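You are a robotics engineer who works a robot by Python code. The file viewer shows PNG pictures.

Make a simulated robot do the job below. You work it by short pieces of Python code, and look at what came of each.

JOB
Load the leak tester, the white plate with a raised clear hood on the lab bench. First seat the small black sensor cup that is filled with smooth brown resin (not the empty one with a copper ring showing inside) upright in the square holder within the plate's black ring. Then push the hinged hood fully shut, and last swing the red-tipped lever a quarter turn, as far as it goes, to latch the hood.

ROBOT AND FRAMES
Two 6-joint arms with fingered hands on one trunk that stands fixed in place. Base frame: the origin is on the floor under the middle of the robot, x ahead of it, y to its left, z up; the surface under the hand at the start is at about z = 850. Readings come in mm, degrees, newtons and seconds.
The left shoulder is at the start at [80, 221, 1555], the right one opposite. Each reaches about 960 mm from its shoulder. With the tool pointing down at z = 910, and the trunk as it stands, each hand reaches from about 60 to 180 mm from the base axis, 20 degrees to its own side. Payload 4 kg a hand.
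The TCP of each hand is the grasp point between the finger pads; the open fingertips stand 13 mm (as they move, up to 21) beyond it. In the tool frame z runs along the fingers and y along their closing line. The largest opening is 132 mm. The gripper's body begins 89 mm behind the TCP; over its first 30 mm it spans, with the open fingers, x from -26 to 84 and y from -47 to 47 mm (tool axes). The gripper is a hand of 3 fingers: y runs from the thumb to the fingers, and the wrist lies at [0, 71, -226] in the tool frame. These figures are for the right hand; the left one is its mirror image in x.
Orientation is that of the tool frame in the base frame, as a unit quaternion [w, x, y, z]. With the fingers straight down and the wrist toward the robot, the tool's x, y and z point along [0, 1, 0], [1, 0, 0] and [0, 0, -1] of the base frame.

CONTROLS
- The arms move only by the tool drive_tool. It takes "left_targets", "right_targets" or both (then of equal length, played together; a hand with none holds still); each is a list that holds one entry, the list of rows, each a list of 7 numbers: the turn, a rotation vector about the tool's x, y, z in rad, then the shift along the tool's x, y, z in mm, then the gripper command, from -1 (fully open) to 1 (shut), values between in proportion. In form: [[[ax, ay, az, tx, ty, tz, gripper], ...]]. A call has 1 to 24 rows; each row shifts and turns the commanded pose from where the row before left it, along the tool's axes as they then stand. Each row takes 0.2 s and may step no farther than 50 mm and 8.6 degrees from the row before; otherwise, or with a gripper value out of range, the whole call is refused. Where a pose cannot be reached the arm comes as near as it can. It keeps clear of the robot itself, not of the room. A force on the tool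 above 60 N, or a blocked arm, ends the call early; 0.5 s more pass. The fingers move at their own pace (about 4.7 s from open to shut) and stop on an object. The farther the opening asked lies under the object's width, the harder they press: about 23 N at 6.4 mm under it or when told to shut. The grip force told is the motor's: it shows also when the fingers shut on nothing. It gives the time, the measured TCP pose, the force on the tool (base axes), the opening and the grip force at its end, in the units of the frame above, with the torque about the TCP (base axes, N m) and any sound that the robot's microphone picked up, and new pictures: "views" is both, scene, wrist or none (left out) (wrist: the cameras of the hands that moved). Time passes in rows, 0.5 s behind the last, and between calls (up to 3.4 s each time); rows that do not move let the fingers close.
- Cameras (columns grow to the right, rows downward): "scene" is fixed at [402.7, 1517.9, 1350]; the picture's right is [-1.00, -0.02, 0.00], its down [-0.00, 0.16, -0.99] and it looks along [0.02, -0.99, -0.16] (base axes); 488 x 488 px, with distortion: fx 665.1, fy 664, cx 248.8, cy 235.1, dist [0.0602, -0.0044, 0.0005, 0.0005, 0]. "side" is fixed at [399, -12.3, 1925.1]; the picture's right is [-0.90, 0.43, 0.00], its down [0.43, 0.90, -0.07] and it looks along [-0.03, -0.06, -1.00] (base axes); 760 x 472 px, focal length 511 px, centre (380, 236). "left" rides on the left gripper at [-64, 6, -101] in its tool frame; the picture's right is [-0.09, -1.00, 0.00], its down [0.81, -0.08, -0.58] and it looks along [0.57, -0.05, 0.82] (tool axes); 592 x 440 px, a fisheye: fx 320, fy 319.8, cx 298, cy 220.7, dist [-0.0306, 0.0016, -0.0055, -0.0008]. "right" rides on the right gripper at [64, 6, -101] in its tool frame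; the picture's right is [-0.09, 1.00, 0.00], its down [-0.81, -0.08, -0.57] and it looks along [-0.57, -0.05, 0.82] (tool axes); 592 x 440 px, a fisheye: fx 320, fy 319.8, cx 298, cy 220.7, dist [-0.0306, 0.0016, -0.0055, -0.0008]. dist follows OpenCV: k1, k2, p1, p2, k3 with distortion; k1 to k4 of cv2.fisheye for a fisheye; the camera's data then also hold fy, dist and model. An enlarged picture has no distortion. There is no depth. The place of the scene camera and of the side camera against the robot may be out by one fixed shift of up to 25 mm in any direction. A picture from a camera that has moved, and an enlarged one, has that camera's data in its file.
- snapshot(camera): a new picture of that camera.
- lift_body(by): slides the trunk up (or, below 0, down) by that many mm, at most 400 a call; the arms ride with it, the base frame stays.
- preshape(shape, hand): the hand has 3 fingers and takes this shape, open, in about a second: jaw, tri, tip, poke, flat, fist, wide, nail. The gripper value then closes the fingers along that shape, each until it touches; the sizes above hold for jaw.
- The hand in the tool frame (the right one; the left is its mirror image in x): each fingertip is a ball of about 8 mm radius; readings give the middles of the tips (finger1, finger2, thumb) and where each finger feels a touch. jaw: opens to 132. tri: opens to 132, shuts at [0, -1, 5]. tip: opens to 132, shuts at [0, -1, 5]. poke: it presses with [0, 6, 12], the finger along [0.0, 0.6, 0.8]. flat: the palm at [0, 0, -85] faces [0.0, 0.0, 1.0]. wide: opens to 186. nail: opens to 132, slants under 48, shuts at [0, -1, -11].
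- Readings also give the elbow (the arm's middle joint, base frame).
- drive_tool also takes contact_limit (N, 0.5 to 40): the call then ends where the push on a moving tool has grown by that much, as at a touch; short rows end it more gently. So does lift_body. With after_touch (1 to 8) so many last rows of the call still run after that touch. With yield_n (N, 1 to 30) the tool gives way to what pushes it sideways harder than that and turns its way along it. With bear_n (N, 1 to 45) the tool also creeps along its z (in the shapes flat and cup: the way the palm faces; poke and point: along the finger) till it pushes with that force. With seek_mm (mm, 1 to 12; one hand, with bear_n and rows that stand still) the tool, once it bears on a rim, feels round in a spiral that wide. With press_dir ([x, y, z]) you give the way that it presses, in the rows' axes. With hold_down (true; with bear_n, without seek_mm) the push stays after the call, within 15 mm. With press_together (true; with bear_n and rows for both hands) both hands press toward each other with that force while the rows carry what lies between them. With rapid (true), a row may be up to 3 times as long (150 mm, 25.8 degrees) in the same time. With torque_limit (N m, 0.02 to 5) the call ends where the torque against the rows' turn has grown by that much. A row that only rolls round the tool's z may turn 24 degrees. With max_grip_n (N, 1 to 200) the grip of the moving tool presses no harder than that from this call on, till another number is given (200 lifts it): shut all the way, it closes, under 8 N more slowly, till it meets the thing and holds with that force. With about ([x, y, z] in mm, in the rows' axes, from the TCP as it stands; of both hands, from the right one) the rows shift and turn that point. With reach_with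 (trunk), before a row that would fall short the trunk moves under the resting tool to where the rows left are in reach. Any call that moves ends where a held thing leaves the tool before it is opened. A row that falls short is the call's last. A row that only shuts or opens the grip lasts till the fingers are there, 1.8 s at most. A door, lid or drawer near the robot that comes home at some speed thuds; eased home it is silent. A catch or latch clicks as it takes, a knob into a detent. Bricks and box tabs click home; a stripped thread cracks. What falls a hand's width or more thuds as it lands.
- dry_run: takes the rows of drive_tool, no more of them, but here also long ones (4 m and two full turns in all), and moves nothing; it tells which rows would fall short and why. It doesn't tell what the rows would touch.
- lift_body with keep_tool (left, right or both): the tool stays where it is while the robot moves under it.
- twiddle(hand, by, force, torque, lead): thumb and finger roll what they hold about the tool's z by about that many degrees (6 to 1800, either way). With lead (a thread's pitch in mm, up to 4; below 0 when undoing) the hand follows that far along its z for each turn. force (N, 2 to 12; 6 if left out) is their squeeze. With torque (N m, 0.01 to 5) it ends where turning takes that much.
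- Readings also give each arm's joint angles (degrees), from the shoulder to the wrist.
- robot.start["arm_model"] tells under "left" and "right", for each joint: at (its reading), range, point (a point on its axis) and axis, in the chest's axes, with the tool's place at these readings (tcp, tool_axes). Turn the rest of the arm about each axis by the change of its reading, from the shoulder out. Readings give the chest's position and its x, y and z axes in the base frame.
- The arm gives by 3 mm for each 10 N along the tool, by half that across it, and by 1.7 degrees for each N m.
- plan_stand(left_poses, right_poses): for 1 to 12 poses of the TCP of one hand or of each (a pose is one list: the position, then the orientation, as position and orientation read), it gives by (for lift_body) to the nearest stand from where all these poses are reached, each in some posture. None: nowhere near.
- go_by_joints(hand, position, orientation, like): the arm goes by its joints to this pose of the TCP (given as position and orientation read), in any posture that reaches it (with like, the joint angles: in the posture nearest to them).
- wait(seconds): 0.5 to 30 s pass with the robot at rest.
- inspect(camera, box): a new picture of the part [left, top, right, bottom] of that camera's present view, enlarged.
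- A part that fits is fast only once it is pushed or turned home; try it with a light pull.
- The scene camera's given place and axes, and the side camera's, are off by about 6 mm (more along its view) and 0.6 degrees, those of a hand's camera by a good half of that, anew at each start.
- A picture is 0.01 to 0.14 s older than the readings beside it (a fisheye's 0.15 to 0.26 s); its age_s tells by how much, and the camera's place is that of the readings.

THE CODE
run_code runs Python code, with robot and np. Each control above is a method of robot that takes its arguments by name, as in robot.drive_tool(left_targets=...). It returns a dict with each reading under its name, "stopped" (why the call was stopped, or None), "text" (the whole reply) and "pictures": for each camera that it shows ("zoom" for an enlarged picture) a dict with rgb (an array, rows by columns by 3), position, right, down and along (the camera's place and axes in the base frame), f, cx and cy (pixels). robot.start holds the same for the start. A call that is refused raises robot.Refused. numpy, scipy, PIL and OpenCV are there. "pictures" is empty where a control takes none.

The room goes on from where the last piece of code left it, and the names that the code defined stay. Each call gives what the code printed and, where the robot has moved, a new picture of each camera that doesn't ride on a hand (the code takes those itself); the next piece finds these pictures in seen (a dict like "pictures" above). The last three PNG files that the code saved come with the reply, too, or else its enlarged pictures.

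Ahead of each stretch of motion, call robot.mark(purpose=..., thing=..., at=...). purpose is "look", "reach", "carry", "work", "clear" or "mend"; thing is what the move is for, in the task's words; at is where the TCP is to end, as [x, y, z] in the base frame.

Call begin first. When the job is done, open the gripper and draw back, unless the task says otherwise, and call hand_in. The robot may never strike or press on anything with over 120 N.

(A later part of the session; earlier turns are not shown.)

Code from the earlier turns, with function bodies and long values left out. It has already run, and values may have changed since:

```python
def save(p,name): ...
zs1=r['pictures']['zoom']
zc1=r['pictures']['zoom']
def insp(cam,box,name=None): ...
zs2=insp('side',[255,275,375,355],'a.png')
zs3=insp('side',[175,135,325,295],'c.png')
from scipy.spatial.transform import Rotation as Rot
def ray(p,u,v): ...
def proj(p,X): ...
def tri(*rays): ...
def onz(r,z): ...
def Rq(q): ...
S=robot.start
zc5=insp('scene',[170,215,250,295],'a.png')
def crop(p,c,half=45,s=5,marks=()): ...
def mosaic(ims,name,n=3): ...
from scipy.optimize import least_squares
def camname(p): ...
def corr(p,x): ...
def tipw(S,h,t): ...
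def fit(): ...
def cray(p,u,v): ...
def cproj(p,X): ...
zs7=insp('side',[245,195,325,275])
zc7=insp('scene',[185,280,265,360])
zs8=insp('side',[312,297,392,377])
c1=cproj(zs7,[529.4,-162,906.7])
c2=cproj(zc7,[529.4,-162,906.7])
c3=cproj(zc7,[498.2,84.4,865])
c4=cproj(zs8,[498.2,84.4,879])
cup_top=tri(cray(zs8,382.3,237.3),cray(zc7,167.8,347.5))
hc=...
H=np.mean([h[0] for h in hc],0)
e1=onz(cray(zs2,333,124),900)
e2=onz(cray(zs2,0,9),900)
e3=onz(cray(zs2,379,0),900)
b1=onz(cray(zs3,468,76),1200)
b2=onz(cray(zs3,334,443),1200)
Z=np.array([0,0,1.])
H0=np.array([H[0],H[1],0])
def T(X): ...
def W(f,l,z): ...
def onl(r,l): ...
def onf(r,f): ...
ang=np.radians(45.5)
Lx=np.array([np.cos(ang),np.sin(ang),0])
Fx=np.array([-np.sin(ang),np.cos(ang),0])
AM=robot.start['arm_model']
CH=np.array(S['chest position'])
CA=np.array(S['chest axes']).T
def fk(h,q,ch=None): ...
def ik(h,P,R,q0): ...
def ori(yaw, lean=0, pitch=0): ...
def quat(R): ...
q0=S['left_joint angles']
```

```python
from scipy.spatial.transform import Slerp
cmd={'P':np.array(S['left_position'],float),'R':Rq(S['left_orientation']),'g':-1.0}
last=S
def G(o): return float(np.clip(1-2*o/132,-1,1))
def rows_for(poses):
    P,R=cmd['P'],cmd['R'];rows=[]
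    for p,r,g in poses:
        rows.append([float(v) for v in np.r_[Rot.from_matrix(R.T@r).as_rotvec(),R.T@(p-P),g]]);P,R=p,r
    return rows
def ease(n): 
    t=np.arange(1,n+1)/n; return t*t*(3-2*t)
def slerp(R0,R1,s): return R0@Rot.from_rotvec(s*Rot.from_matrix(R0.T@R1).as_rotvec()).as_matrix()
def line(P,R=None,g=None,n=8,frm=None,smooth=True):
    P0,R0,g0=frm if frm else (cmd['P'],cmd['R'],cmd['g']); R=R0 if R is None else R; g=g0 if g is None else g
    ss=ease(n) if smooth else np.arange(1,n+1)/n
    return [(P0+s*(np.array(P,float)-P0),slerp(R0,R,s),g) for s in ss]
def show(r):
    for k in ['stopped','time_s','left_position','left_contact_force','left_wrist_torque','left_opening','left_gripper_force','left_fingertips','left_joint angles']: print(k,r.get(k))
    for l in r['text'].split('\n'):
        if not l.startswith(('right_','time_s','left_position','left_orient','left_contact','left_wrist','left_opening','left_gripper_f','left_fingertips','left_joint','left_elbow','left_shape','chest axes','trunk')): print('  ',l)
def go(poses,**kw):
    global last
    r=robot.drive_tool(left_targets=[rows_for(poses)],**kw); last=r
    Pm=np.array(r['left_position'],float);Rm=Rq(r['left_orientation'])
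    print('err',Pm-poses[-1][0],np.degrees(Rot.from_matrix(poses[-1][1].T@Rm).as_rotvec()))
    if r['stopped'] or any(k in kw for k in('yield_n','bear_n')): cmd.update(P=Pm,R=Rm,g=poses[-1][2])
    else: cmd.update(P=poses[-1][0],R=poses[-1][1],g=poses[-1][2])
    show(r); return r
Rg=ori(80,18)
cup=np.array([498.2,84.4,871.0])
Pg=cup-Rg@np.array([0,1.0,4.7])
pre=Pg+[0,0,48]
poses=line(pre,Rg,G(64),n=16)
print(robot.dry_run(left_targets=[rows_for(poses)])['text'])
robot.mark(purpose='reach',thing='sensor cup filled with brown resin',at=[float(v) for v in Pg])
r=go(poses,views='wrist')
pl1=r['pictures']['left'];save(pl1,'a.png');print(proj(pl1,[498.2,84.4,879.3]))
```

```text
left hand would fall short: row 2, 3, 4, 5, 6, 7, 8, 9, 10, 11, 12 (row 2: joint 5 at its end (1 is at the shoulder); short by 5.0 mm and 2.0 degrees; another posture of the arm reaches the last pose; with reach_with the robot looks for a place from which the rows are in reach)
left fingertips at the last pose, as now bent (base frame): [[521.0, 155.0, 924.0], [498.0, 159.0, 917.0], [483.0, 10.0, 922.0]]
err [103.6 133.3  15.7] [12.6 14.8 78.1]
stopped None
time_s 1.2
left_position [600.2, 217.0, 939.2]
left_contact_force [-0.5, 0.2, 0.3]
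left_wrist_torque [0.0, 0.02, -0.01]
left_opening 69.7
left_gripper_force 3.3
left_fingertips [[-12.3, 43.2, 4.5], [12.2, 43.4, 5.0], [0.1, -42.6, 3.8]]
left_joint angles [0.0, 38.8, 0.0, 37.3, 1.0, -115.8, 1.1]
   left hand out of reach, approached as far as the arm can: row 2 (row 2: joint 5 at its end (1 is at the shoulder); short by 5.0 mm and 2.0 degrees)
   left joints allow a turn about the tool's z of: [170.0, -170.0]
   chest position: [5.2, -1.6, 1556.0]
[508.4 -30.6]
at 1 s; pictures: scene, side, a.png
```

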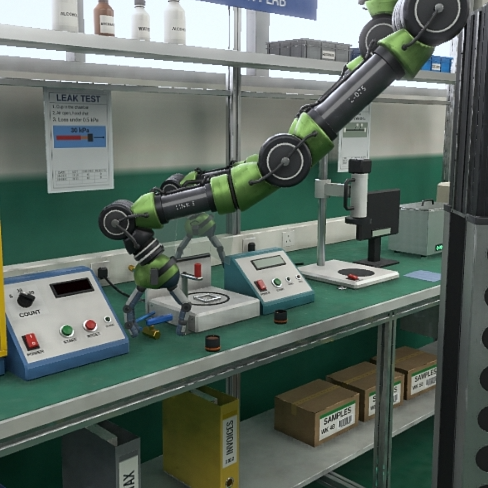

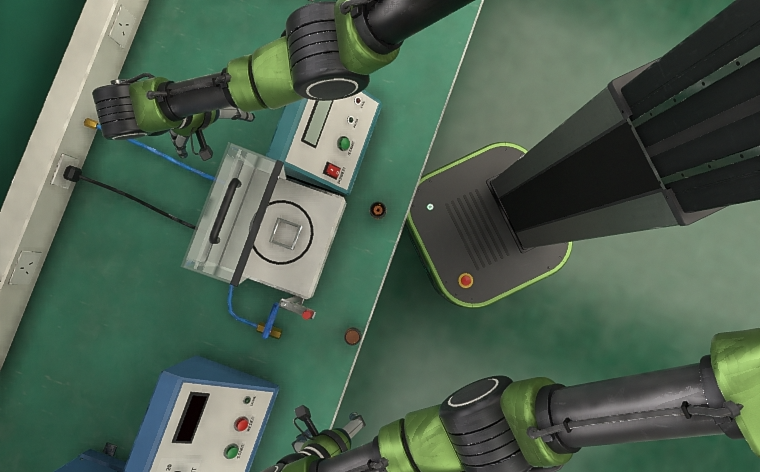

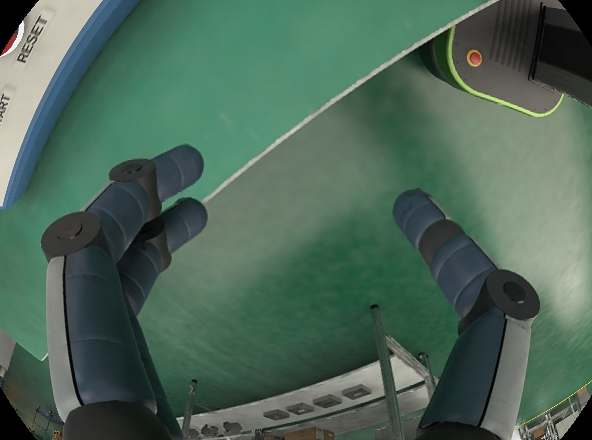

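```python
def model_off():
    q=np.array(last['left_joint angles'],float);p,r,_,_=fk('left',q);return q,cmd['P']-p,r.T@cmd['R']
def jpath(P,R,g,n):
    q,dp,dR=model_off(); q1=q.copy()
    for s in np.linspace(0,1,8): q1,c=ik('left',cmd['P']+s*(P-cmd['P'])-dp,slerp(cmd['R'],R,s)@dR.T,q1)
    out=[]
    for s in ease(n):
        p,r,_,_=fk('left',q+s*(q1-q)); u,_,vt=np.linalg.svd(r@dR); out.append((p+dp,u@vt,g))
    out[-1]=(np.array(P,float),R,g);return out
def joints(poses):
    q,dp,dR=model_off()
    for p,r,g in poses:
        q,c=ik('left',p-dp,r@dR.T,q); _,_,pts,_=fk('left',q); print(p,q,round(c,1),'wristT',T(pts[5]+dp))
def dry(poses):
    t=robot.dry_run(left_targets=[rows_for(poses)])['text'];print(t);return 'fall short' not in t
poses=jpath(pre,Rg,G(64),16)
ln=line(pre,Rg,G(64),n=16)
poses=[(a[0],b[1],b[2]) for a,b in zip(ln,poses)]
joints(poses);dry(poses)
```

```text
[496.6  83.7 923.5] [   0.    38.8    0.    37.3    1.  -115.8    1.1] 0.0 wristT [ 148.4  202.6 1149.5]
[496.6  83.7 923.5] [   0.    38.8    0.    37.3    1.  -115.8    1.1] 0.0 wristT [ 148.4  202.6 1149.5]
[496.6  83.7 923.5] [   0.    38.8    0.    37.3    1.  -115.8    1.1] 0.0 wristT [ 148.4  202.6 1149.5]
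[496.6  83.7 923.5] [   0.    38.8    0.    37.3    1.  -115.8    1.1] 0.0 wristT [ 148.4  202.6 1149.5]
[496.6  83.7 923.5] [   0.    38.8    0.    37.3    1.  -115.8    1.1] 0.0 wristT [ 148.4  202.6 1149.5]
[496.6  83.7 923.5] [   0.    38.8    0.    37.3    1.  -115.8    1.1] 0.0 wristT [ 148.4  202.6 1149.5]
[496.6  83.7 923.5] [   0.    38.8    0.    37.3    1.  -115.8    1.1] 0.0 wristT [ 148.4  202.6 1149.5]
[496.6  83.7 923.5] [   0.    38.8    0.    37.3    1.  -115.8    1.1] 0.0 wristT [ 148.4  202.6 1149.5]
[496.6  83.7 923.5] [   0.    38.8    0.    37.3    1.  -115.8    1.1] 0.0 wristT [ 148.4  202.6 1149.5]
[496.6  83.7 923.5] [   0.    38.8    0.    37.3    1.  -115.8    1.1] 0.0 wristT [ 148.4  202.6 1149.5]
[496.6  83.7 923.5] [   0.    38.8    0.    37.3    1.  -115.8    1.1] 0.0 wristT [ 148.4  202.6 1149.5]
[496.6  83.7 923.5] [   0.    38.8    0.    37.3    1.  -115.8    1.1] 0.0 wristT [ 148.4  202.6 1149.5]
[496.6  83.7 923.5] [   0.    38.8    0.    37.3    1.  -115.8    1.1] 0.0 wristT [ 148.4  202.6 1149.5]
[496.6  83.7 923.5] [   0.    38.8    0.    37.3    1.  -115.8    1.1] 0.0 wristT [ 148.4  202.6 1149.5]
[496.6  83.7 923.5] [   0.    38.8    0.    37.3    1.  -115.8    1.1] 0.0 wristT [ 148.4  202.6 1149.5]
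[496.6  83.7 923.5] [   0.    38.8    0.    37.3    1.  -115.8    1.1] 0.0 wristT [ 148.4  202.6 1149.5]
every row is in reach
left fingertips at the last pose, as now bent (base frame): [[642.0, 208.0, 936.0], [642.0, 232.0, 935.0], [556.0, 218.0, 936.0]]
at 1 s; pictures: scene, side
```

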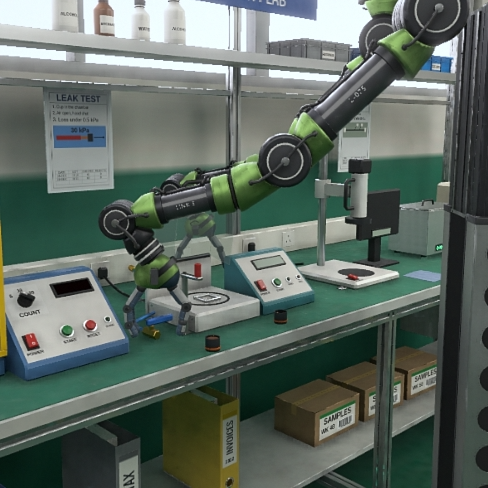

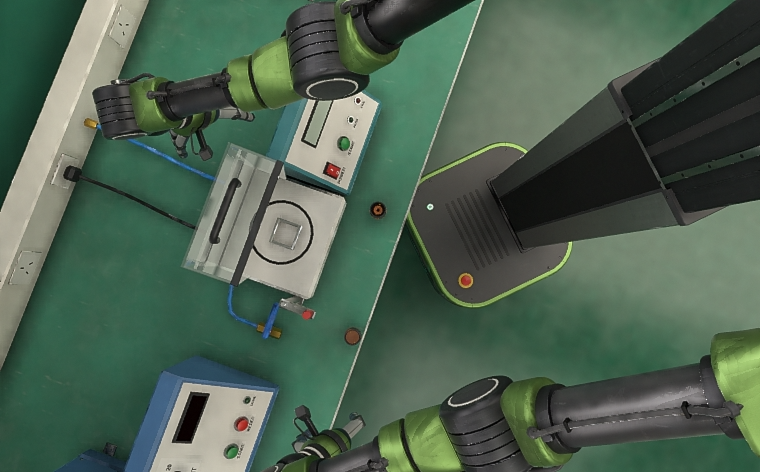

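```python
def sync(): cmd.update(P=np.array(last['left_position'],float),R=Rq(last['left_orientation']))
def go(poses,check=True,**kw):
    global last
    if check and not dry(poses): raise RuntimeError('dry run falls short')
    r=robot.drive_tool(left_targets=[rows_for(poses)],**kw); last=r
    Pm=np.array(r['left_position'],float);Rm=Rq(r['left_orientation'])
    print('err',Pm-poses[-1][0],np.degrees(Rot.from_matrix(poses[-1][1].T@Rm).as_rotvec()))
    cmd.update(P=poses[-1][0],R=poses[-1][1],g=poses[-1][2])
    if r['stopped'] or 'out of reach' in r['text'] or any(k in kw for k in('yield_n','bear_n')): sync()
    show(r); return r
sync()
poses=jpath(pre,Rg,G(64),16)
ln=line(pre,Rg,G(64),n=16)
poses=[(a[0],b[1],b[2]) for a,b in zip(ln,poses)]
joints(poses);dry(poses)
```

```text
[599.  215.5 939. ] [  -0.1   37.6    0.    39.5    1.5 -116.3    2. ] 0.0 wristT [ 169.6  367.1 1165.7]
[595.7 211.3 938.5] [  -0.4   34.7    0.    44.9    2.8 -117.     4.6] 0.0 wristT [ 174.4  358.1 1167. ]
[590.6 204.7 937.7] [  -0.9   30.9    0.    51.6    5.  -117.4    8.7] 0.0 wristT [ 181.8  344.4 1168.6]
[584.  196.2 936.7] [  -1.5   26.8    0.    58.6    7.8 -116.8   14.2] 0.0 wristT [ 191.2  327.1 1169.8]
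[576.2 186.1 935.6] [  -2.3   22.6    0.    65.3   11.1 -115.2   20.8] 0.0 wristT [ 202.   307.5 1170.4]
[567.4 174.8 934.2] [  -3.2   18.5    0.    71.2   14.7 -112.5   28. ] 0.0 wristT [ 213.6  286.7 1169.8]
[558.1 162.8 932.8] [  -4.1   14.7    0.    76.4   18.3 -108.8   35.6] 0.0 wristT [ 225.4  265.9 1168.2]
[548.4 150.3 931.3] [  -5.1   11.2    0.    80.8   21.9 -104.5   43.2] 0.0 wristT [ 237.   246.1 1165.6]
[538.7 137.9 929.9] [ -6.    8.    0.   84.3  25.4 -99.7  50.4] 0.0 wristT [ 248.1  228.  1162.1]
[529.4 125.9 928.4] [ -6.8   5.2   0.   87.   28.7 -94.8  57.1] 0.0 wristT [ 258.3  212.2 1158.1]
[520.6 114.6 927.1] [ -7.5   2.8   0.   89.1  31.9 -90.1  63.1] 0.0 wristT [ 267.7  198.9 1153.8]
[512.8 104.5 925.9] [ -8.    0.9   0.   90.6  34.8 -85.8  68.1] 0.0 wristT [ 276.   188.3 1149.4]
[506.2  96.  924.9] [ -8.4  -0.7   0.   91.7  37.4 -82.2  72. ] 0.0 wristT [ 283.   180.3 1145.3]
[501.   89.4 924.1] [ -8.6  -1.8   0.   92.3  39.4 -79.5  74.9] 0.0 wristT [ 288.4  174.6 1141.8]
[497.8  85.2 923.6] [ -8.7  -2.5   0.   92.7  40.8 -77.8  76.7] 0.0 wristT [ 291.8  171.2 1139.4]
[496.6  83.7 923.5] [ -8.8  -2.7   0.   92.8  41.3 -77.2  77.3] 0.0 wristT [ 293.1  170.  1138.5]
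left hand would fall short: row 2, 3, 4, 5, 6, 7, 8, 9, 10, 11, 12, 13, 14, 15 (row 2: joint 5 at its end (1 is at the shoulder); short by 6.0 mm and 3.0 degrees; another posture of the arm reaches the last pose; with reach_with the robot looks for a place from which the rows are in reach)
left fingertips at the last pose, as now bent (base frame): [[516.0, 125.0, 923.0], [493.0, 129.0, 916.0], [489.0, 43.0, 920.0]]
at 1 s; pictures: scene, side
```

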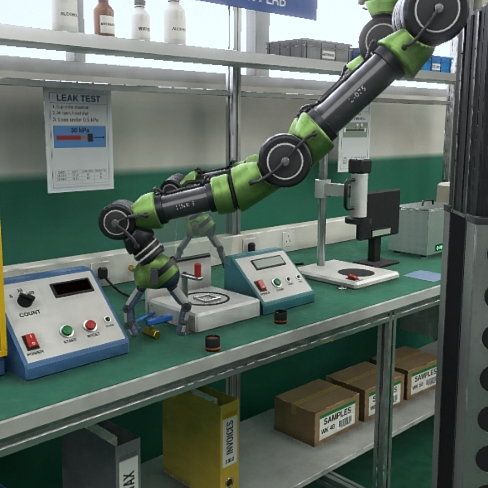

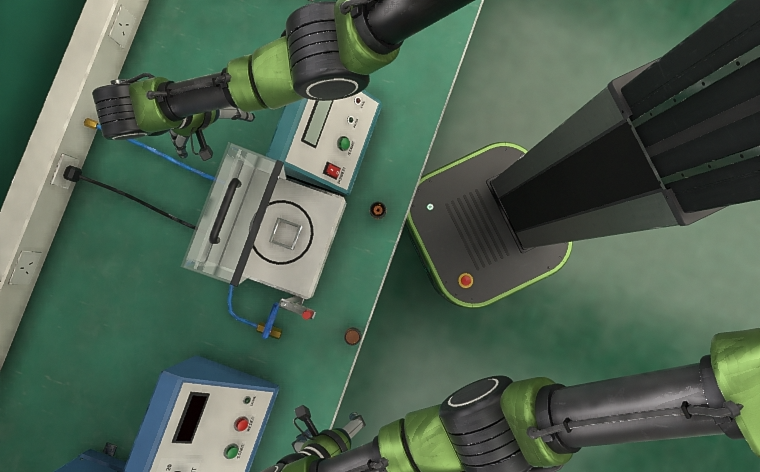

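```python
jp=jpath(pre,Rg,G(64),16);joints(jp);dry(jp)
ss=ease(16)
poses=[(a[0],Rot.from_euler('y',-8*4*s*(1-s)**1.5,degrees=True).as_matrix()@a[1],a[2]) for a,s in zip(ln,ss)]
joints(poses);dry(poses); print(max(np.degrees(np.linalg.norm(r[:3])) for r in rows_for(poses)))
```

```text
[600.6 215.6 937.2] [  -0.1   38.3    0.    37.9    1.5 -115.4    2. ] 0.0 wristT [ 168.6  368.3 1164. ]
[601.6 211.6 932. ] [  -0.4   37.     0.    39.7    2.7 -114.1    4.4] 0.0 wristT [ 170.5  362.5 1160.5]
[602.7 205.4 924.6] [  -0.8   35.     0.    42.4    4.7 -112.2    8.1] 0.0 wristT [ 173.7  353.3 1155.4]
[603.  197.3 916.3] [  -1.4   32.3    0.    46.     7.3 -109.8   13. ] 0.0 wristT [ 178.5  341.2 1149.4]
[601.7 187.7 908.3] [  -2.    29.2    0.    50.2   10.4 -106.8   18.8] 0.0 wristT [ 184.9  326.5 1143.1]
[598.2 176.9 901.6] [  -2.8   25.7    0.    54.8   13.8 -103.6   25.2] 0.0 wristT [ 193.1  309.8 1137.2]
[592.  165.4 897. ] [  -3.6   21.9    0.    59.9   17.4 -100.1   32.1] 0.0 wristT [ 203.   291.5 1132.4]
[583.  153.3 894.6] [ -4.4  18.    0.   65.   21.2 -96.5  39.2] 0.0 wristT [ 214.5  272.4 1128.9]
[571.5 141.1 894.7] [ -5.2  14.2   0.   70.2  24.9 -92.9  46.3] 0.0 wristT [ 227.   253.2 1127. ]
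[558.  129.1 897.1] [ -6.   10.4   0.   75.2  28.6 -89.4  53.2] 0.0 wristT [ 240.2  234.5 1126.7]
[543.6 117.5 901.3] [ -6.7   6.9   0.   79.9  32.  -86.1  59.7] 0.0 wristT [ 253.3  217.1 1127.9]
[529.4 106.8 906.7] [ -7.4   3.8   0.   84.1  35.  -83.2  65.4] 0.0 wristT [ 265.7  201.6 1130.2]
[516.5  97.5 912.6] [ -8.    1.1   0.   87.6  37.6 -80.7  70.3] 0.0 wristT [ 276.7  188.6 1133. ]
[506.   90.2 918.1] [ -8.4  -1.    0.   90.4  39.6 -78.8  74.1] 0.0 wristT [ 285.3  178.6 1135.7]
[499.1  85.4 922. ] [ -8.7  -2.3   0.   92.1  40.9 -77.6  76.5] 0.0 wristT [ 291.   172.3 1137.7]
[496.6  83.7 923.5] [ -8.8  -2.7   0.   92.8  41.3 -77.2  77.3] 0.0 wristT [ 293.1  170.  1138.5]
every row is in reach
left fingertips at the last pose, as now bent (base frame): [[515.0, 125.0, 923.0], [493.0, 129.0, 916.0], [489.0, 43.0, 920.0]]
[599.  215.5 939. ] [   0.    37.7    0.    39.3    1.8 -116.2    2. ] 0.0 wristT [ 170.3  368.2 1165.6]
[595.7 211.3 938.5] [   0.1   35.1    0.    44.2    3.9 -117.     4.6] 0.0 wristT [ 177.   362.4 1166.6]
[590.6 204.7 937.7] [   0.1   31.6    0.    50.4    7.2 -117.5    8.7] 0.0 wristT [ 187.1  353.5 1167.5]
[584.  196.2 936.7] [   0.2   27.8    0.    56.7   11.4 -117.1   14. ] 0.0 wristT [ 199.5  342.  1167.9]
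[576.2 186.1 935.6] [   0.2   23.9    0.    62.7   16.2 -115.8   20.1] 0.0 wristT [ 213.3  328.5 1167.2]
[567.4 174.8 934.2] [   0.1   20.1    0.    68.2   21.1 -113.7   26.8] 0.0 wristT [ 227.3  313.5 1165.4]
[558.1 162.8 932.8] [  -0.1   16.5    0.    73.    25.9 -110.6   33.8] 0.0 wristT [ 240.7  297.3 1162.5]
[548.4 150.3 931.3] [  -0.6   13.1    0.    77.1   30.3 -106.9   40.7] 0.0 wristT [ 252.8  280.2 1158.9]
[538.7 137.9 929.9] [  -1.3    9.9    0.    80.7   34.  -102.7   47.6] 0.0 wristT [ 263.2  262.5 1155. ]
[529.4 125.9 928.4] [ -2.3   7.    0.   83.7  37.  -98.   54.2] 0.0 wristT [ 271.7  244.5 1151.1]
[520.6 114.6 927.1] [ -3.5   4.4   0.   86.3  39.1 -93.3  60.3] 0.0 wristT [ 278.4  226.7 1147.6]
[512.8 104.5 925.9] [ -4.9   2.1   0.   88.5  40.4 -88.6  65.8] 0.0 wristT [ 283.6  209.7 1144.7]
[506.2  96.  924.9] [ -6.3   0.1   0.   90.3  41.1 -84.2  70.5] 0.0 wristT [ 287.5  194.4 1142.2]
[501.   89.4 924.1] [ -7.5  -1.4   0.   91.6  41.4 -80.6  74.2] 0.0 wristT [ 290.4  181.8 1140.3]
[497.8  85.2 923.6] [ -8.4  -2.4   0.   92.4  41.4 -78.1  76.5] 0.0 wristT [ 292.3  173.2 1139. ]
[496.6  83.7 923.5] [ -8.8  -2.7   0.   92.8  41.3 -77.2  77.3] 0.0 wristT [ 293.1  170.  1138.5]
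left hand would fall short: row 2, 3, 4, 5, 6, 7, 8 (row 2: joint 5 at its end (1 is at the shoulder); short by 6.0 mm and 3.0 degrees; another posture of the arm reaches the last pose; with reach_with the robot looks for a place from which the rows are in reach)
left fingertips at the last pose, as now bent (base frame): [[516.0, 125.0, 923.0], [493.0, 129.0, 916.0], [489.0, 43.0, 920.0]]
7.468706579644994
at 1 s; pictures: scene, side
```

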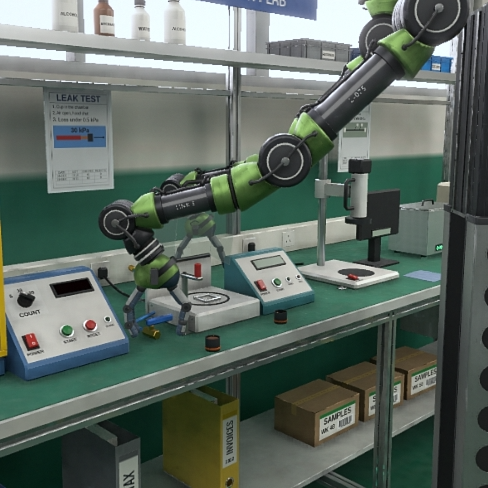

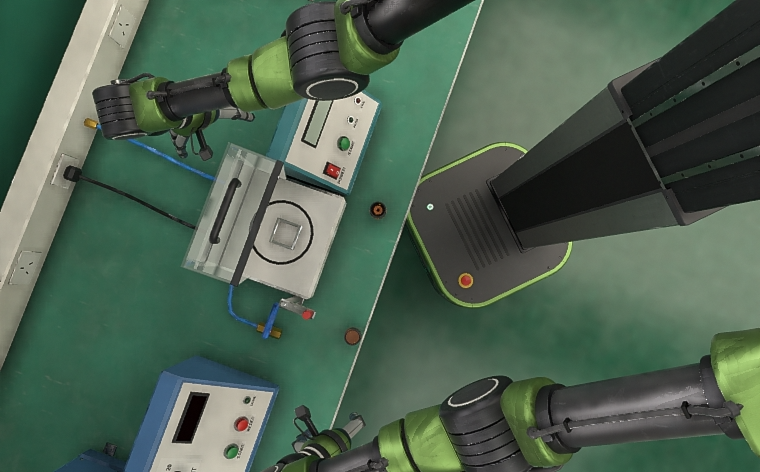

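```python
R0=cmd['R'];P0=cmd['P']
tiltv=Rot.from_matrix(Rg@ori(80,0).T).as_rotvec()
n=18;t=np.arange(1,n+1)/n;sm=lambda x:(lambda y:y*y*(3-2*y))(np.clip(x,0,1))
poses=[(P0+sm(u)**1.2*(pre-P0),Rot.from_rotvec(tiltv*sm(u/0.5)).as_matrix()@slerp(R0,ori(80,0),sm(u)),G(64)) for u in t]
joints(poses);print(max(np.degrees(np.linalg.norm(r[:3])) for r in rows_for(poses)))
robot.mark(purpose='reach',thing='sensor cup filled with brown resin',at=[float(v) for v in Pg])
r=go(poses,views='wrist')
pl1=r['pictures']['left'];save(pl1,'a.png');print(proj(pl1,[498.2,84.4,879.3]))
```

```text
[599.8 216.5 939.1] [   0.1   37.8    0.    39.2    1.5 -116.1    1.8] 0.0 wristT [ 170.5  368.9 1165.9]
[598.4 214.7 938.9] [   0.2   35.3    0.    43.9    3.1 -116.6    3.7] 0.0 wristT [ 177.4  364.5 1167.4]
[595.6 211.1 938.5] [   0.4   32.     0.    50.     5.6 -116.8    6.9] 0.0 wristT [ 187.7  357.  1169.2]
[591.6 205.9 937.9] [   0.6   28.3    0.    56.4    8.9 -116.3   11. ] 0.0 wristT [ 200.4  346.8 1170.4]
[586.2 199.  937.1] [   0.7   24.4    0.    62.5   12.6 -115.    16. ] 0.0 wristT [ 214.4  334.4 1170.6]
[579.7 190.6 936.1] [   0.8   20.7    0.    68.    16.7 -112.9   21.4] 0.0 wristT [ 228.6  320.3 1169.6]
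[572.2 181.  934.9] [   0.6   17.2    0.    72.7   20.8 -110.2   27.2] 0.0 wristT [ 241.9  305.3 1167.3]
[563.9 170.3 933.7] [   0.3   14.1    0.    76.6   24.8 -107.2   33.3] 0.0 wristT [ 253.1  290.1 1164.2]
[555.1 159.  932.4] [  -0.3   11.5    0.    79.5   28.5 -104.2   39.7] 0.0 wristT [ 261.   275.7 1160.8]
[546.  147.2 931. ] [  -1.1    9.3    0.    81.9   31.8 -101.    46.2] 0.0 wristT [ 266.9  261.2 1157.5]
[536.8 135.4 929.6] [ -2.1   7.    0.   84.2  34.5 -97.4  52.4] 0.0 wristT [ 272.6  245.9 1154. ]
[527.9 124.  928.2] [ -3.2   4.8   0.   86.3  36.8 -93.5  58.2] 0.0 wristT [ 277.7  230.3 1150.6]
[519.6 113.2 927. ] [ -4.4   2.7   0.   88.2  38.5 -89.5  63.4] 0.0 wristT [ 282.3  215.  1147.4]
[512.1 103.6 925.8] [ -5.7   0.9   0.   89.8  39.8 -85.7  68. ] 0.0 wristT [ 286.1  200.7 1144.5]
[505.7  95.4 924.9] [ -6.8  -0.6   0.   91.1  40.6 -82.3  71.8] 0.0 wristT [ 289.1  188.4 1142. ]
[500.8  89.1 924.1] [ -7.8  -1.8   0.   92.   41.  -79.6  74.8] 0.0 wristT [ 291.3  178.6 1140.1]
[497.7  85.1 923.6] [ -8.5  -2.5   0.   92.6  41.3 -77.8  76.7] 0.0 wristT [ 292.6  172.3 1138.9]
[496.6  83.7 923.5] [ -8.8  -2.7   0.   92.8  41.3 -77.2  77.3] 0.0 wristT [ 293.1  170.  1138.5]
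6.58806772356806
left hand would fall short: row 3, 4 (row 3: joint 5 at its end (1 is at the shoulder); short by 3.0 mm and 2.0 degrees; another posture of the arm reaches the last pose; with reach_with the robot looks for a place from which the rows are in reach)
left fingertips at the last pose, as now bent (base frame): [[516.0, 125.0, 923.0], [493.0, 129.0, 916.0], [489.0, 43.0, 921.0]]
Traceback (most recent call last):
  File "code15", line 8, in <module>
    r=go(poses,views='wrist')
  File "code13", line 5, in go
    if check and not dry(poses): raise RuntimeError('dry run falls short')
                                 ^^^^^^^^^^^^^^^^^^^^^^^^^^^^^^^^^^^^^^^^^
RuntimeError: dry run falls short
at 1 s; pictures: scene, side
```

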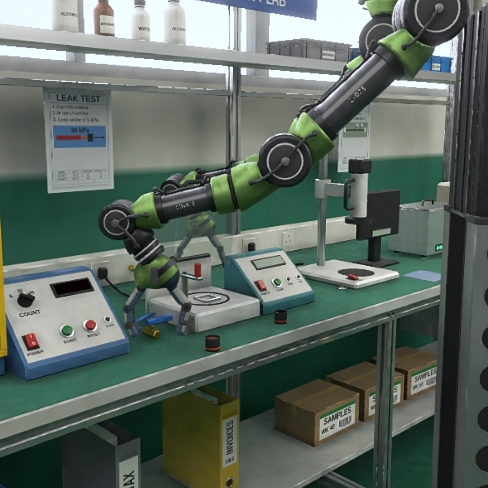

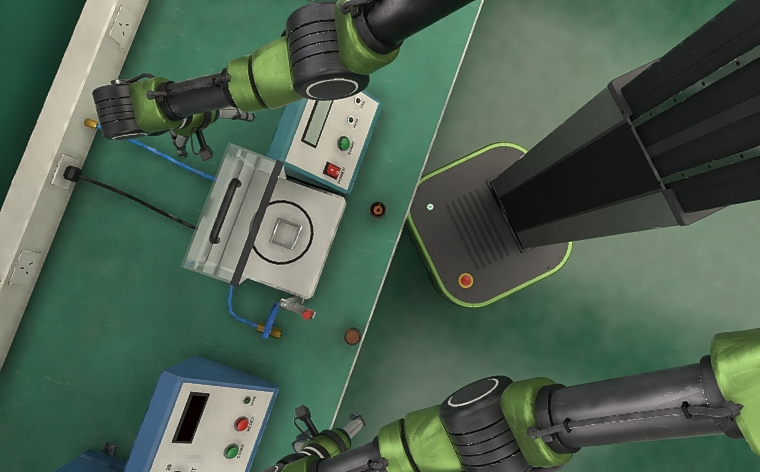

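```python
pre=Pg+[0,0,40]
jp=jpath(pre,Rg,G(64),16)
poses=[]
for (p,r,g),s in zip(jp,ease(16)):
    p=p.copy(); p[2]=pre[2]+(P0[2]-pre[2])*(1-s)**8; poses.append((p,r,g))
joints(poses);print(max(np.degrees(np.linalg.norm(r[:3])) for r in rows_for(poses)))
r=go(poses,views='wrist')
pl1=r['pictures']['left'];save(pl1,'a.png');print(proj(pl1,[498.2,84.4,879.3]))
```

```text
[600.6 215.6 937.1] [  -0.1   38.3    0.    37.9    1.5 -115.3    1.9] 0.0 wristT [ 168.6  368.2 1163.9]
[601.5 211.5 932.2] [  -0.4   37.     0.    39.8    2.7 -114.2    4.3] 0.0 wristT [ 170.5  362.4 1160.7]
[602.4 205.2 926.4] [  -0.8   34.7    0.    43.1    4.8 -112.7    8.1] 0.0 wristT [ 173.8  353.2 1157.2]
[602.5 197.  921.6] [  -1.4   31.8    0.    47.7    7.4 -111.1   13.1] 0.0 wristT [ 178.7  341.  1154.6]
[601.1 187.2 918.3] [  -2.    28.4    0.    53.1   10.6 -109.1   19. ] 0.0 wristT [ 185.2  326.3 1153.1]
[597.5 176.3 916.6] [  -2.8   24.8    0.    58.8   14.1 -106.7   25.8] 0.0 wristT [ 193.5  309.5 1152.1]
[591.2 164.6 915.8] [  -3.6   21.     0.    64.5   17.8 -103.7   33. ] 0.0 wristT [ 203.4  291.2 1151.2]
[582.2 152.6 915.6] [  -4.4   17.2    0.    69.8   21.5 -100.3   40.4] 0.0 wristT [ 214.8  272.1 1149.7]
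[570.7 140.4 915.5] [ -5.2  13.4   0.   74.7  25.2 -96.4  47.7] 0.0 wristT [ 227.4  252.9 1147.7]
[557.3 128.4 915.5] [ -6.    9.8   0.   79.   28.7 -92.4  54.6] 0.0 wristT [ 240.5  234.3 1145. ]
[543.  116.9 915.5] [ -6.7   6.5   0.   82.8  32.  -88.3  60.8] 0.0 wristT [ 253.6  216.9 1142.1]
[529.  106.3 915.5] [ -7.4   3.5   0.   85.8  35.  -84.5  66.2] 0.0 wristT [ 265.9  201.4 1138.9]
[516.2  97.2 915.5] [ -8.    1.    0.   88.2  37.6 -81.2  70.5] 0.0 wristT [ 276.8  188.5 1135.8]
[505.9  90.  915.5] [ -8.4  -0.9   0.   89.9  39.7 -78.5  73.7] 0.0 wristT [ 285.4  178.6 1133.1]
[499.   85.3 915.5] [ -8.7  -2.2   0.   90.9  41.1 -76.8  75.7] 0.0 wristT [ 291.1  172.3 1131.2]
[496.6  83.7 915.5] [ -8.8  -2.6   0.   91.3  41.5 -76.1  76.4] 0.0 wristT [ 293.1  170.  1130.5]
7.970826840548094
every row is in reach
left fingertips at the last pose, as now bent (base frame): [[516.0, 125.0, 915.0], [493.0, 129.0, 908.0], [489.0, 43.0, 912.0]]
err [-0.9  0.7  0.3] [ 0.  -0.  -0.1]
stopped None
time_s 5.6
left_position [495.7, 84.4, 915.8]
left_contact_force [0.3, -0.4, 0.7]
left_wrist_torque [0.02, 0.0, -0.01]
left_opening 63.6
left_gripper_force 0.1
left_fingertips [[-12.3, 40.2, 5.2], [12.3, 40.1, 5.9], [0.1, -41.0, 3.3]]
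left_joint angles [-8.7, -2.8, 0.0, 91.4, 41.8, -75.9, 76.2]
   left joints allow a turn about the tool's z of: [270.0, -70.0]
   chest position: [3.0, -1.0, 1555.1]
[295.8 183.5]
at 6 s; pictures: scene, side, a.png
```

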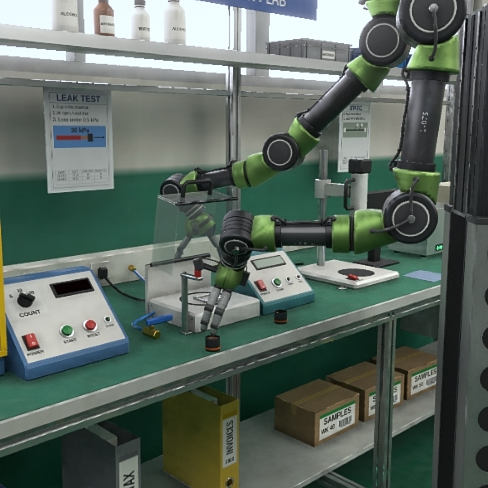

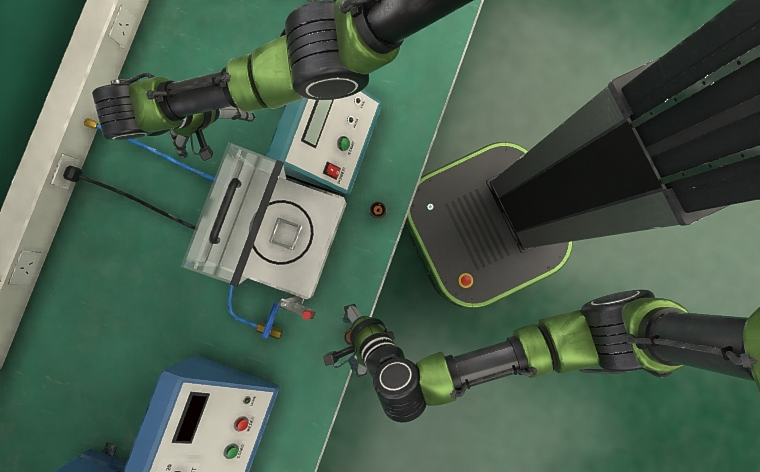

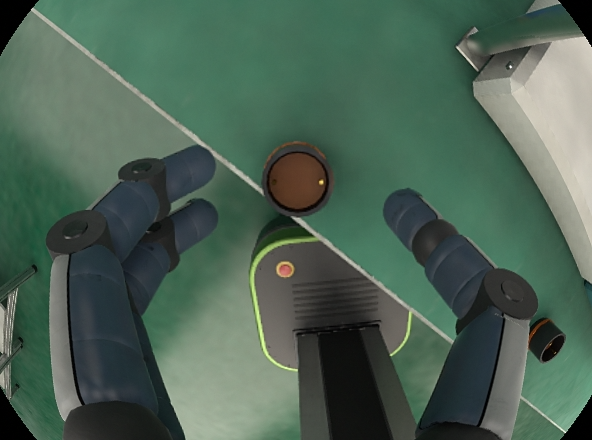

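```python
S1=last
zl1=insp('left',[238,135,358,225],'a.png')
zc8=insp('scene',[135,170,265,300],'b.png')
zc9=insp('scene',[155,165,240,250],'c.png')
zc10=insp('scene',[175,285,255,365])
print(proj(zl1,[498.2,84.4,879.3]))
```

```text
a.png {'f': 1516.1, 'cx': 295.8, 'cy': 497.0}
b.png {'f': 2494.7, 'cx': 426.6, 'cy': 244.4}
c.png {'f': 3816.1, 'cx': 537.8, 'cy': 402.3}
None {'f': 4061.3, 'cx': 449.9, 'cy': -304.8}
[285.5 319.6]
at 6 s; pictures: a.png, b.png, c.png
```

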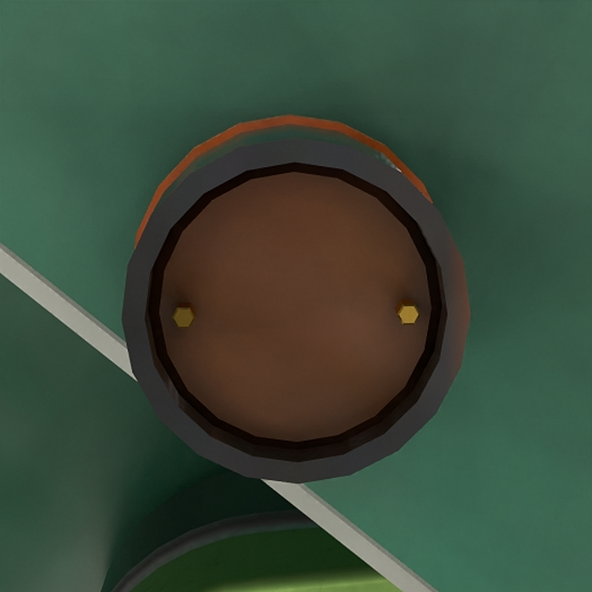

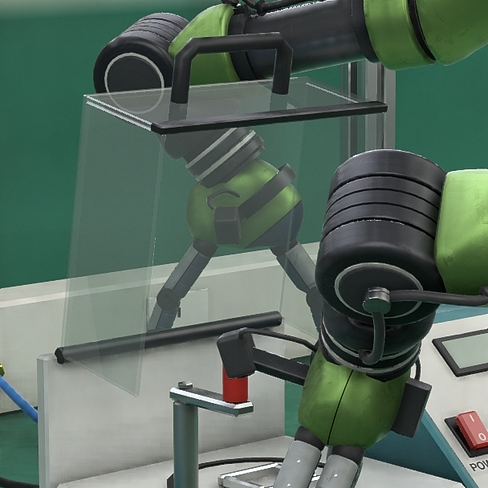

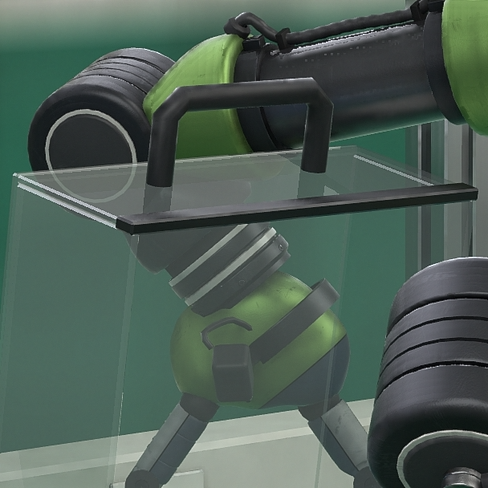

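```python
print('cup by hand cam',onz(ray(zl1,296,311),879.3), np.linalg.norm(onz(ray(zl1,122,314),879.3)-onz(ray(zl1,470,310),879.3)))
for nm,a,b in [('strip L front',(345,446),(135,224)),('strip R front',(479,79),(477,187)),('top L',(177,387),(13,175)),('top R',(319,21),(350,147)),('post L',(278,309),(159,184)),('post R',(340,142),(313,170)),('bar mid',(305,224),(249,94))]:
    X,e=tri(cray(zs3,*a),cray(zc9,*b));print(nm,X,T(X),e)
for l in (98,100,102): print('hinge L',T(onl(cray(zc8,60,355),l)),'hinge R',T(onl(cray(zc8,278,318),-l)),'corner L',T(onl(cray(zc8,138,397),l)))
for tp in S1['left_fingertips']: print(cproj(zc10,tipw(S1,'left',tp)))
mosaic([crop(zc10,(210,270),60,6,marks=[(*cproj(zc10,tipw(S1,'left',tp)),22) for tp in S1['left_fingertips']])],'a.png')
```

```text
cup by hand cam [499.   83.3 879.3] 34.982035962695456
strip L front [ 592.3  -83.4 1159.6] [  10.9  100.1 1159.6] [0.4, 0.4]
strip R front [ 451.7 -226.5 1160.4] [  10.9 -100.5 1160.4] [0.2, 0.2]
top L [ 653.3 -145.2 1173.2] [ -75.9   98.7 1173.2] [0.3, 0.3]
top R [ 513.2 -285.7 1172.3] [ -74.5  -99.6 1172.3] [0.6, 0.6]
post L [ 591.6 -160.4 1168.2] [ -42.6   44.7 1168.2] [1.2, 1.2]
post R [ 528.1 -225.2 1168. ] [ -42.7  -46.  1168. ] [1.2, 1.2]
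bar mid [ 553.3 -185.1 1206.2] [ -32.5    0.2 1206.2] [0.8, 0.8]
hinge L [-108.4   98.   989.6] hinge R [-102.9  -98.   990. ] corner L [-21.4  98.  974.6]
hinge L [-105.6  100.   990.4] hinge R [-105.2 -100.   989.4] corner L [-18.8 100.  975.4]
hinge L [-102.9  102.   991.1] hinge R [-107.5 -102.   988.8] corner L [-16.2 102.  976.1]
[171.9 255.1]
[234.8 281.4]
[258.4 198.3]
at 6 s; pictures: a.png
```

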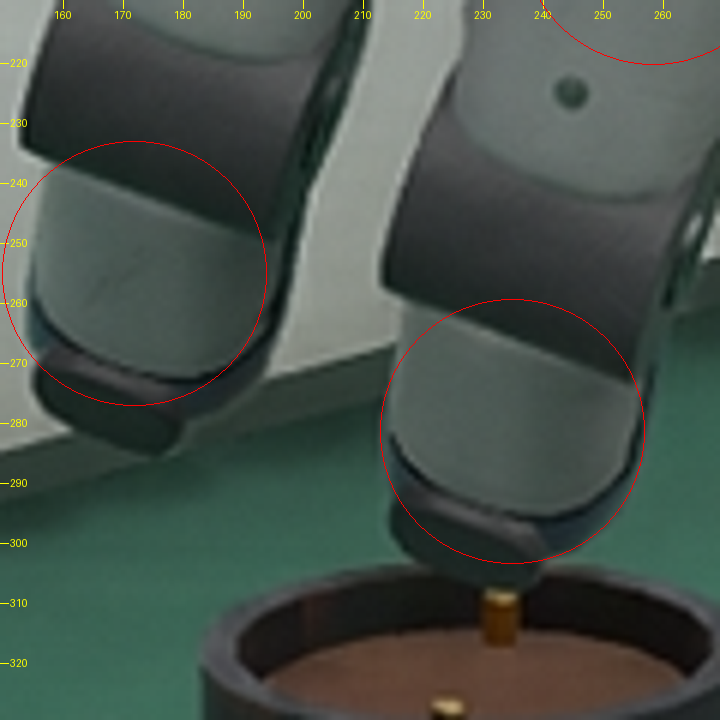

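```python
Rg=ori(80,14)
cup=np.array([498.6,83.8,872.0])
Pg=cup-Rg@np.array([0,0.8,4.7])
sync()
robot.mark(purpose='reach',thing='sensor cup filled with brown resin',at=[float(v) for v in Pg])
poses=line(Pg,Rg,G(54),n=7)+[(Pg,Rg,G(54))]+[(Pg,Rg,1.0)]*2
r=go(poses,views='wrist',max_grip_n=10)
pl2=r['pictures']['left'];save(pl2,'a.png')
zc11=insp('scene',[175,285,255,365],'b.png')
```

```text
every row is in reach
left fingertips at the last pose, as now bent (base frame): [[517.0, 121.0, 875.0], [494.0, 125.0, 869.0], [491.0, 44.0, 873.0]]
err [-1.9  2.7  1.6] [-0.2 -0.2 -0. ]
stopped None
time_s 9.1
left_position [495.4, 85.9, 878.2]
left_contact_force [0.0, 0.1, 0.7]
left_wrist_torque [0.03, 0.0, -0.02]
left_opening 26.8
left_gripper_force 10.2
left_fingertips [[-11.7, 22.1, 4.5], [10.9, 20.6, 5.4], [-0.4, -21.6, 4.0]]
left_joint angles [-8.6, 0.6, 0.0, 81.8, 42.2, -74.3, 74.6]
   left_mean force: [-0.04, -0.06, 0.1]
   left_touch: [[-9.0, 16.0, 4.7], [8.3, 16.0, 6.6], [0.1, -15.1, 4.1]]
   left joints allow a turn about the tool's z of: [270.0, -70.0]
   chest position: [3.2, -1.0, 1555.1]
b.png {'f': 4061.3, 'cx': 449.9, 'cy': -304.8}
at 9 s; pictures: scene, side, a.png, b.png
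```

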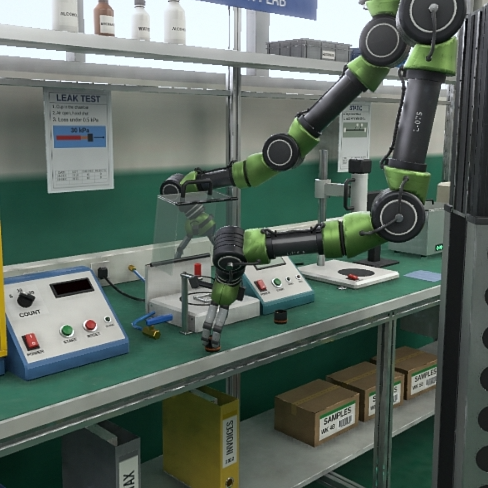

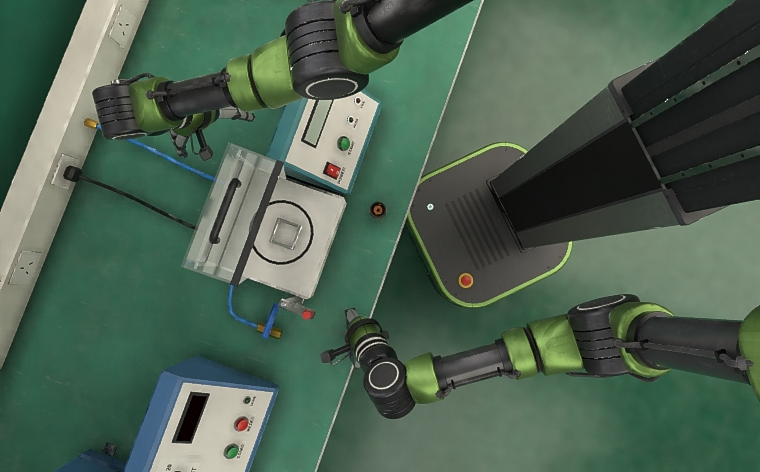

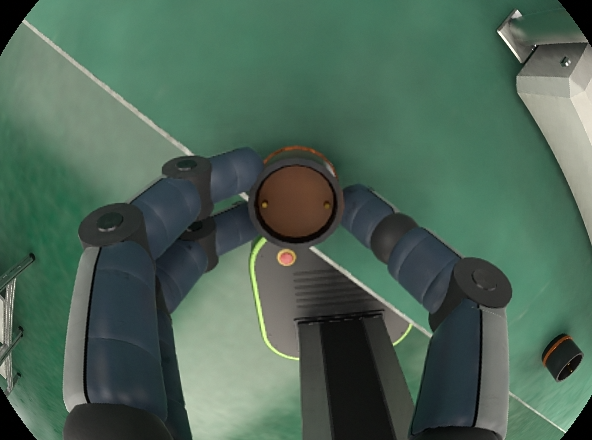

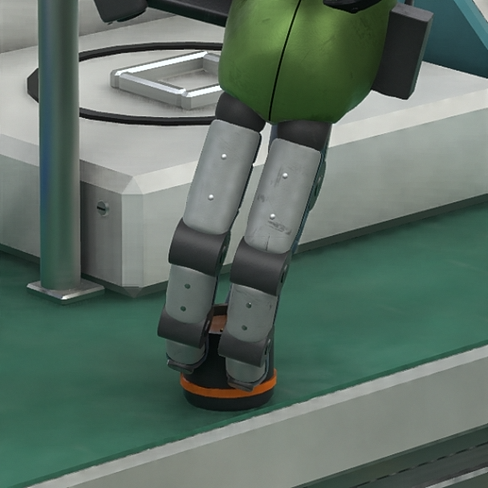

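```python
from scipy.interpolate import CubicSpline
S2=last
zl2=insp('left',[232,135,362,260],'c.png')
Pm=np.array(last['left_position']);Rm=Rq(last['left_orientation'])
ct=onz(ray(pl2,296.5,202.5),879.3);print('cup top now',ct)
cup_t=Rm.T@(ct-Pm);up_t=Rm.T@Z;print(cup_t)
def curve(pts,n):
    pts=np.array(pts,float);d=np.r_[0,np.cumsum(np.linalg.norm(np.diff(pts,axis=0),axis=1))];cs=CubicSpline(d/d[-1],pts,bc_type='natural')
    return [cs(s) for s in ease(n)]
sync()
Pseat=np.array([529.9,-162.5,929.3])-Rm@cup_t
hov=Pseat+[0,0,18]
pts=curve([Pm,Pm+[-2,-2,32],[482,52,946],[478,-20,956],[499,-108,954],hov],20)
poses=[(p,Rm,1.0) for p in pts]; print(np.array(pts))
robot.mark(purpose='carry',thing='sensor cup filled with brown resin, to the square holder',at=[float(v) for v in Pseat])
r=go(poses,views='wrist')
pl3=r['pictures']['left'];save(pl3,'a.png')
zc12=insp('scene',[168,245,248,325],'b.png')
```

```text
c.png {'f': 1396.3, 'cx': 300.5, 'cy': 403.4}
cup top now [499.3  85.1 879.3]
[-4.1 -0.1 -0.1]
[[ 495.4   86.   880.5]
 [ 495.2   86.2  887. ]
 [ 494.8   86.1  897.1]
 [ 493.5   84.   909.9]
 [ 490.4   77.3  923.9]
 [ 485.7   65.   937.4]
 [ 481.1   47.9  948. ]
 [ 478.    27.5  953.9]
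 [ 477.     5.   956. ]
 [ 477.9  -18.4  956. ]
 [ 480.5  -41.5  955.9]
 [ 484.8  -63.6  955.8]
 [ 490.4  -84.3  955.4]
 [ 497.  -103.1  954.4]
 [ 504.2 -119.7  952.8]
 [ 511.1 -133.9  950.8]
 [ 517.2 -145.5  949. ]
 [ 521.9 -154.2  947.5]
 [ 525.  -159.7  946.5]
 [ 526.  -161.7  946.2]]
every row is in reach
left fingertips at the last pose, as now bent (base frame): [[544.0, -144.0, 943.0], [521.0, -141.0, 937.0], [524.0, -185.0, 941.0]]
err [ 0.8 -1.8 -1.5] [0. 0. 0.]
stopped None
time_s 13.4
left_position [526.8, -163.5, 944.7]
left_contact_force [0.5, -0.4, -0.6]
left_wrist_torque [0.02, -0.02, 0.01]
left_opening 26.2
left_gripper_force 9.8
left_fingertips [[-11.7, 22.1, 4.5], [10.9, 20.6, 5.4], [-0.4, -21.6, 4.0]]
left_joint angles [-37.1, 19.9, 0.0, 68.1, 33.7, -60.9, 102.5]
   left_touch: [[-9.6, 15.9, 4.2], [8.2, 15.9, 6.3], [0.1, -15.4, 3.9]]
   left joints allow a turn about the tool's z of: [300.0, -50.0]
   chest position: [4.9, -2.3, 1555.8]
b.png {'f': 4057.1, 'cx': 492.7, 'cy': -60.7}
at 13 s; pictures: scene, side, c.png, a.png, b.png
```

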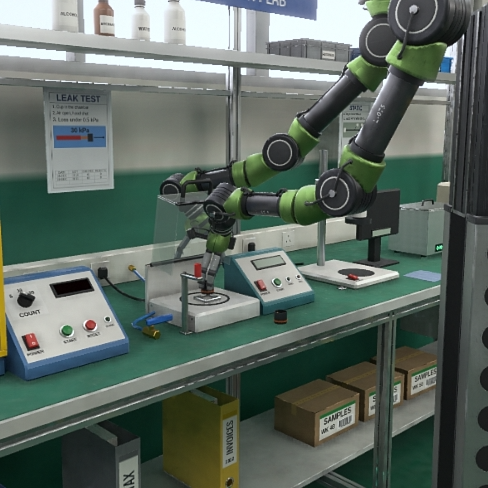

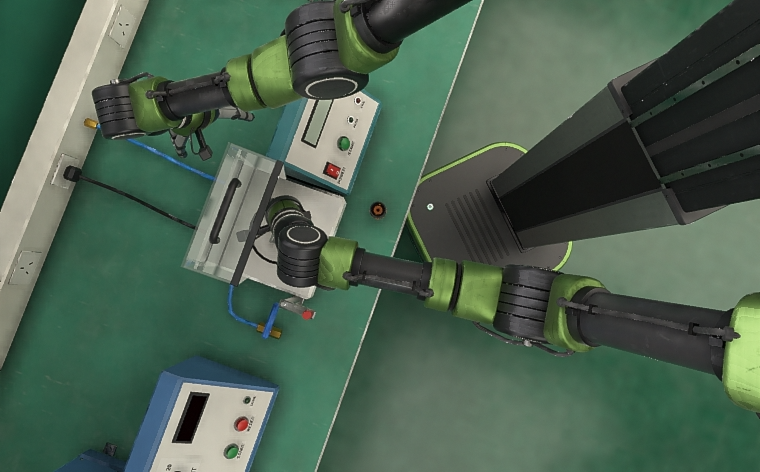

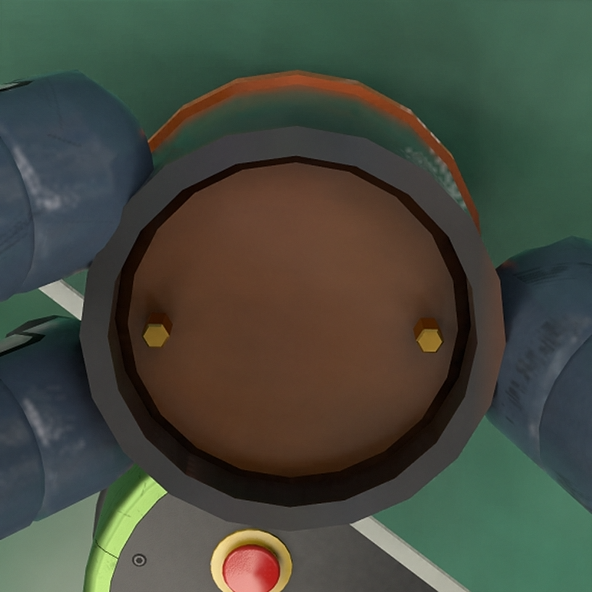

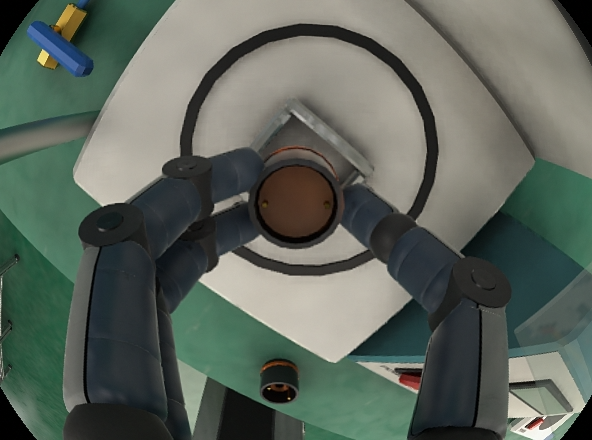

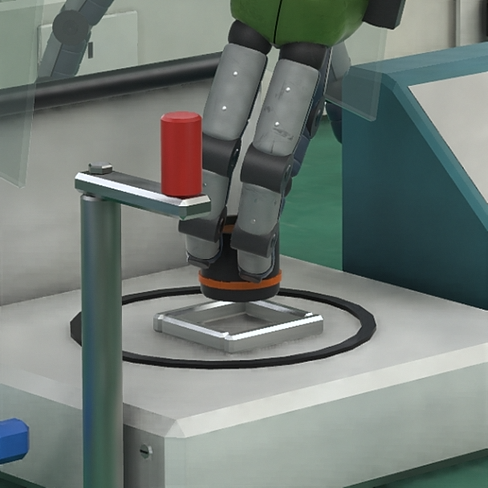

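```python
zl3=insp('left',[215,85,385,255],'a.png')
im=np.asarray(pl3['rgb']).astype(float).mean(2)
pts=[]
for v in range(15,285):
    for u in range(170,445):
        if im[v,u]<55:
            X=onz(ray(pl3,u,v),901.5); rr=np.linalg.norm(X[:2]-H[:2])
            if 52<rr<75 and (v<148 or (u>405 and v<205) or (v>255 and 250<u<360)): pts.append(X[:2])
pts=np.array(pts);s=least_squares(lambda x:np.linalg.norm(pts-x[:2],axis=1)-x[2],[530,-162,62]);print('ring',s.x,len(pts))
Pm=np.array(last['left_position']);Rm=Rq(last['left_orientation'])
print('cup top',Pm+Rm@cup_t,'bottom',Pm+Rm@(cup_t-29.3*up_t))
print('holder corners',onz(ray(pl3,293.5,105),906.4),onz(ray(pl3,367,169),906.4))
mosaic([crop(zc12,(238,290),100,4)],'b.png')
```

```text
a.png {'f': 1010.7, 'cx': 288.3, 'cy': 476.7}
ring [ 538.1 -171.7   64.2] 3862
cup top [ 530.7 -164.3  945.8] bottom [ 530.7 -164.3  916.5]
holder corners [ 564.9 -166.   906.4] [ 531.1 -199.6  906.4]
at 13 s; pictures: a.png, b.png
```

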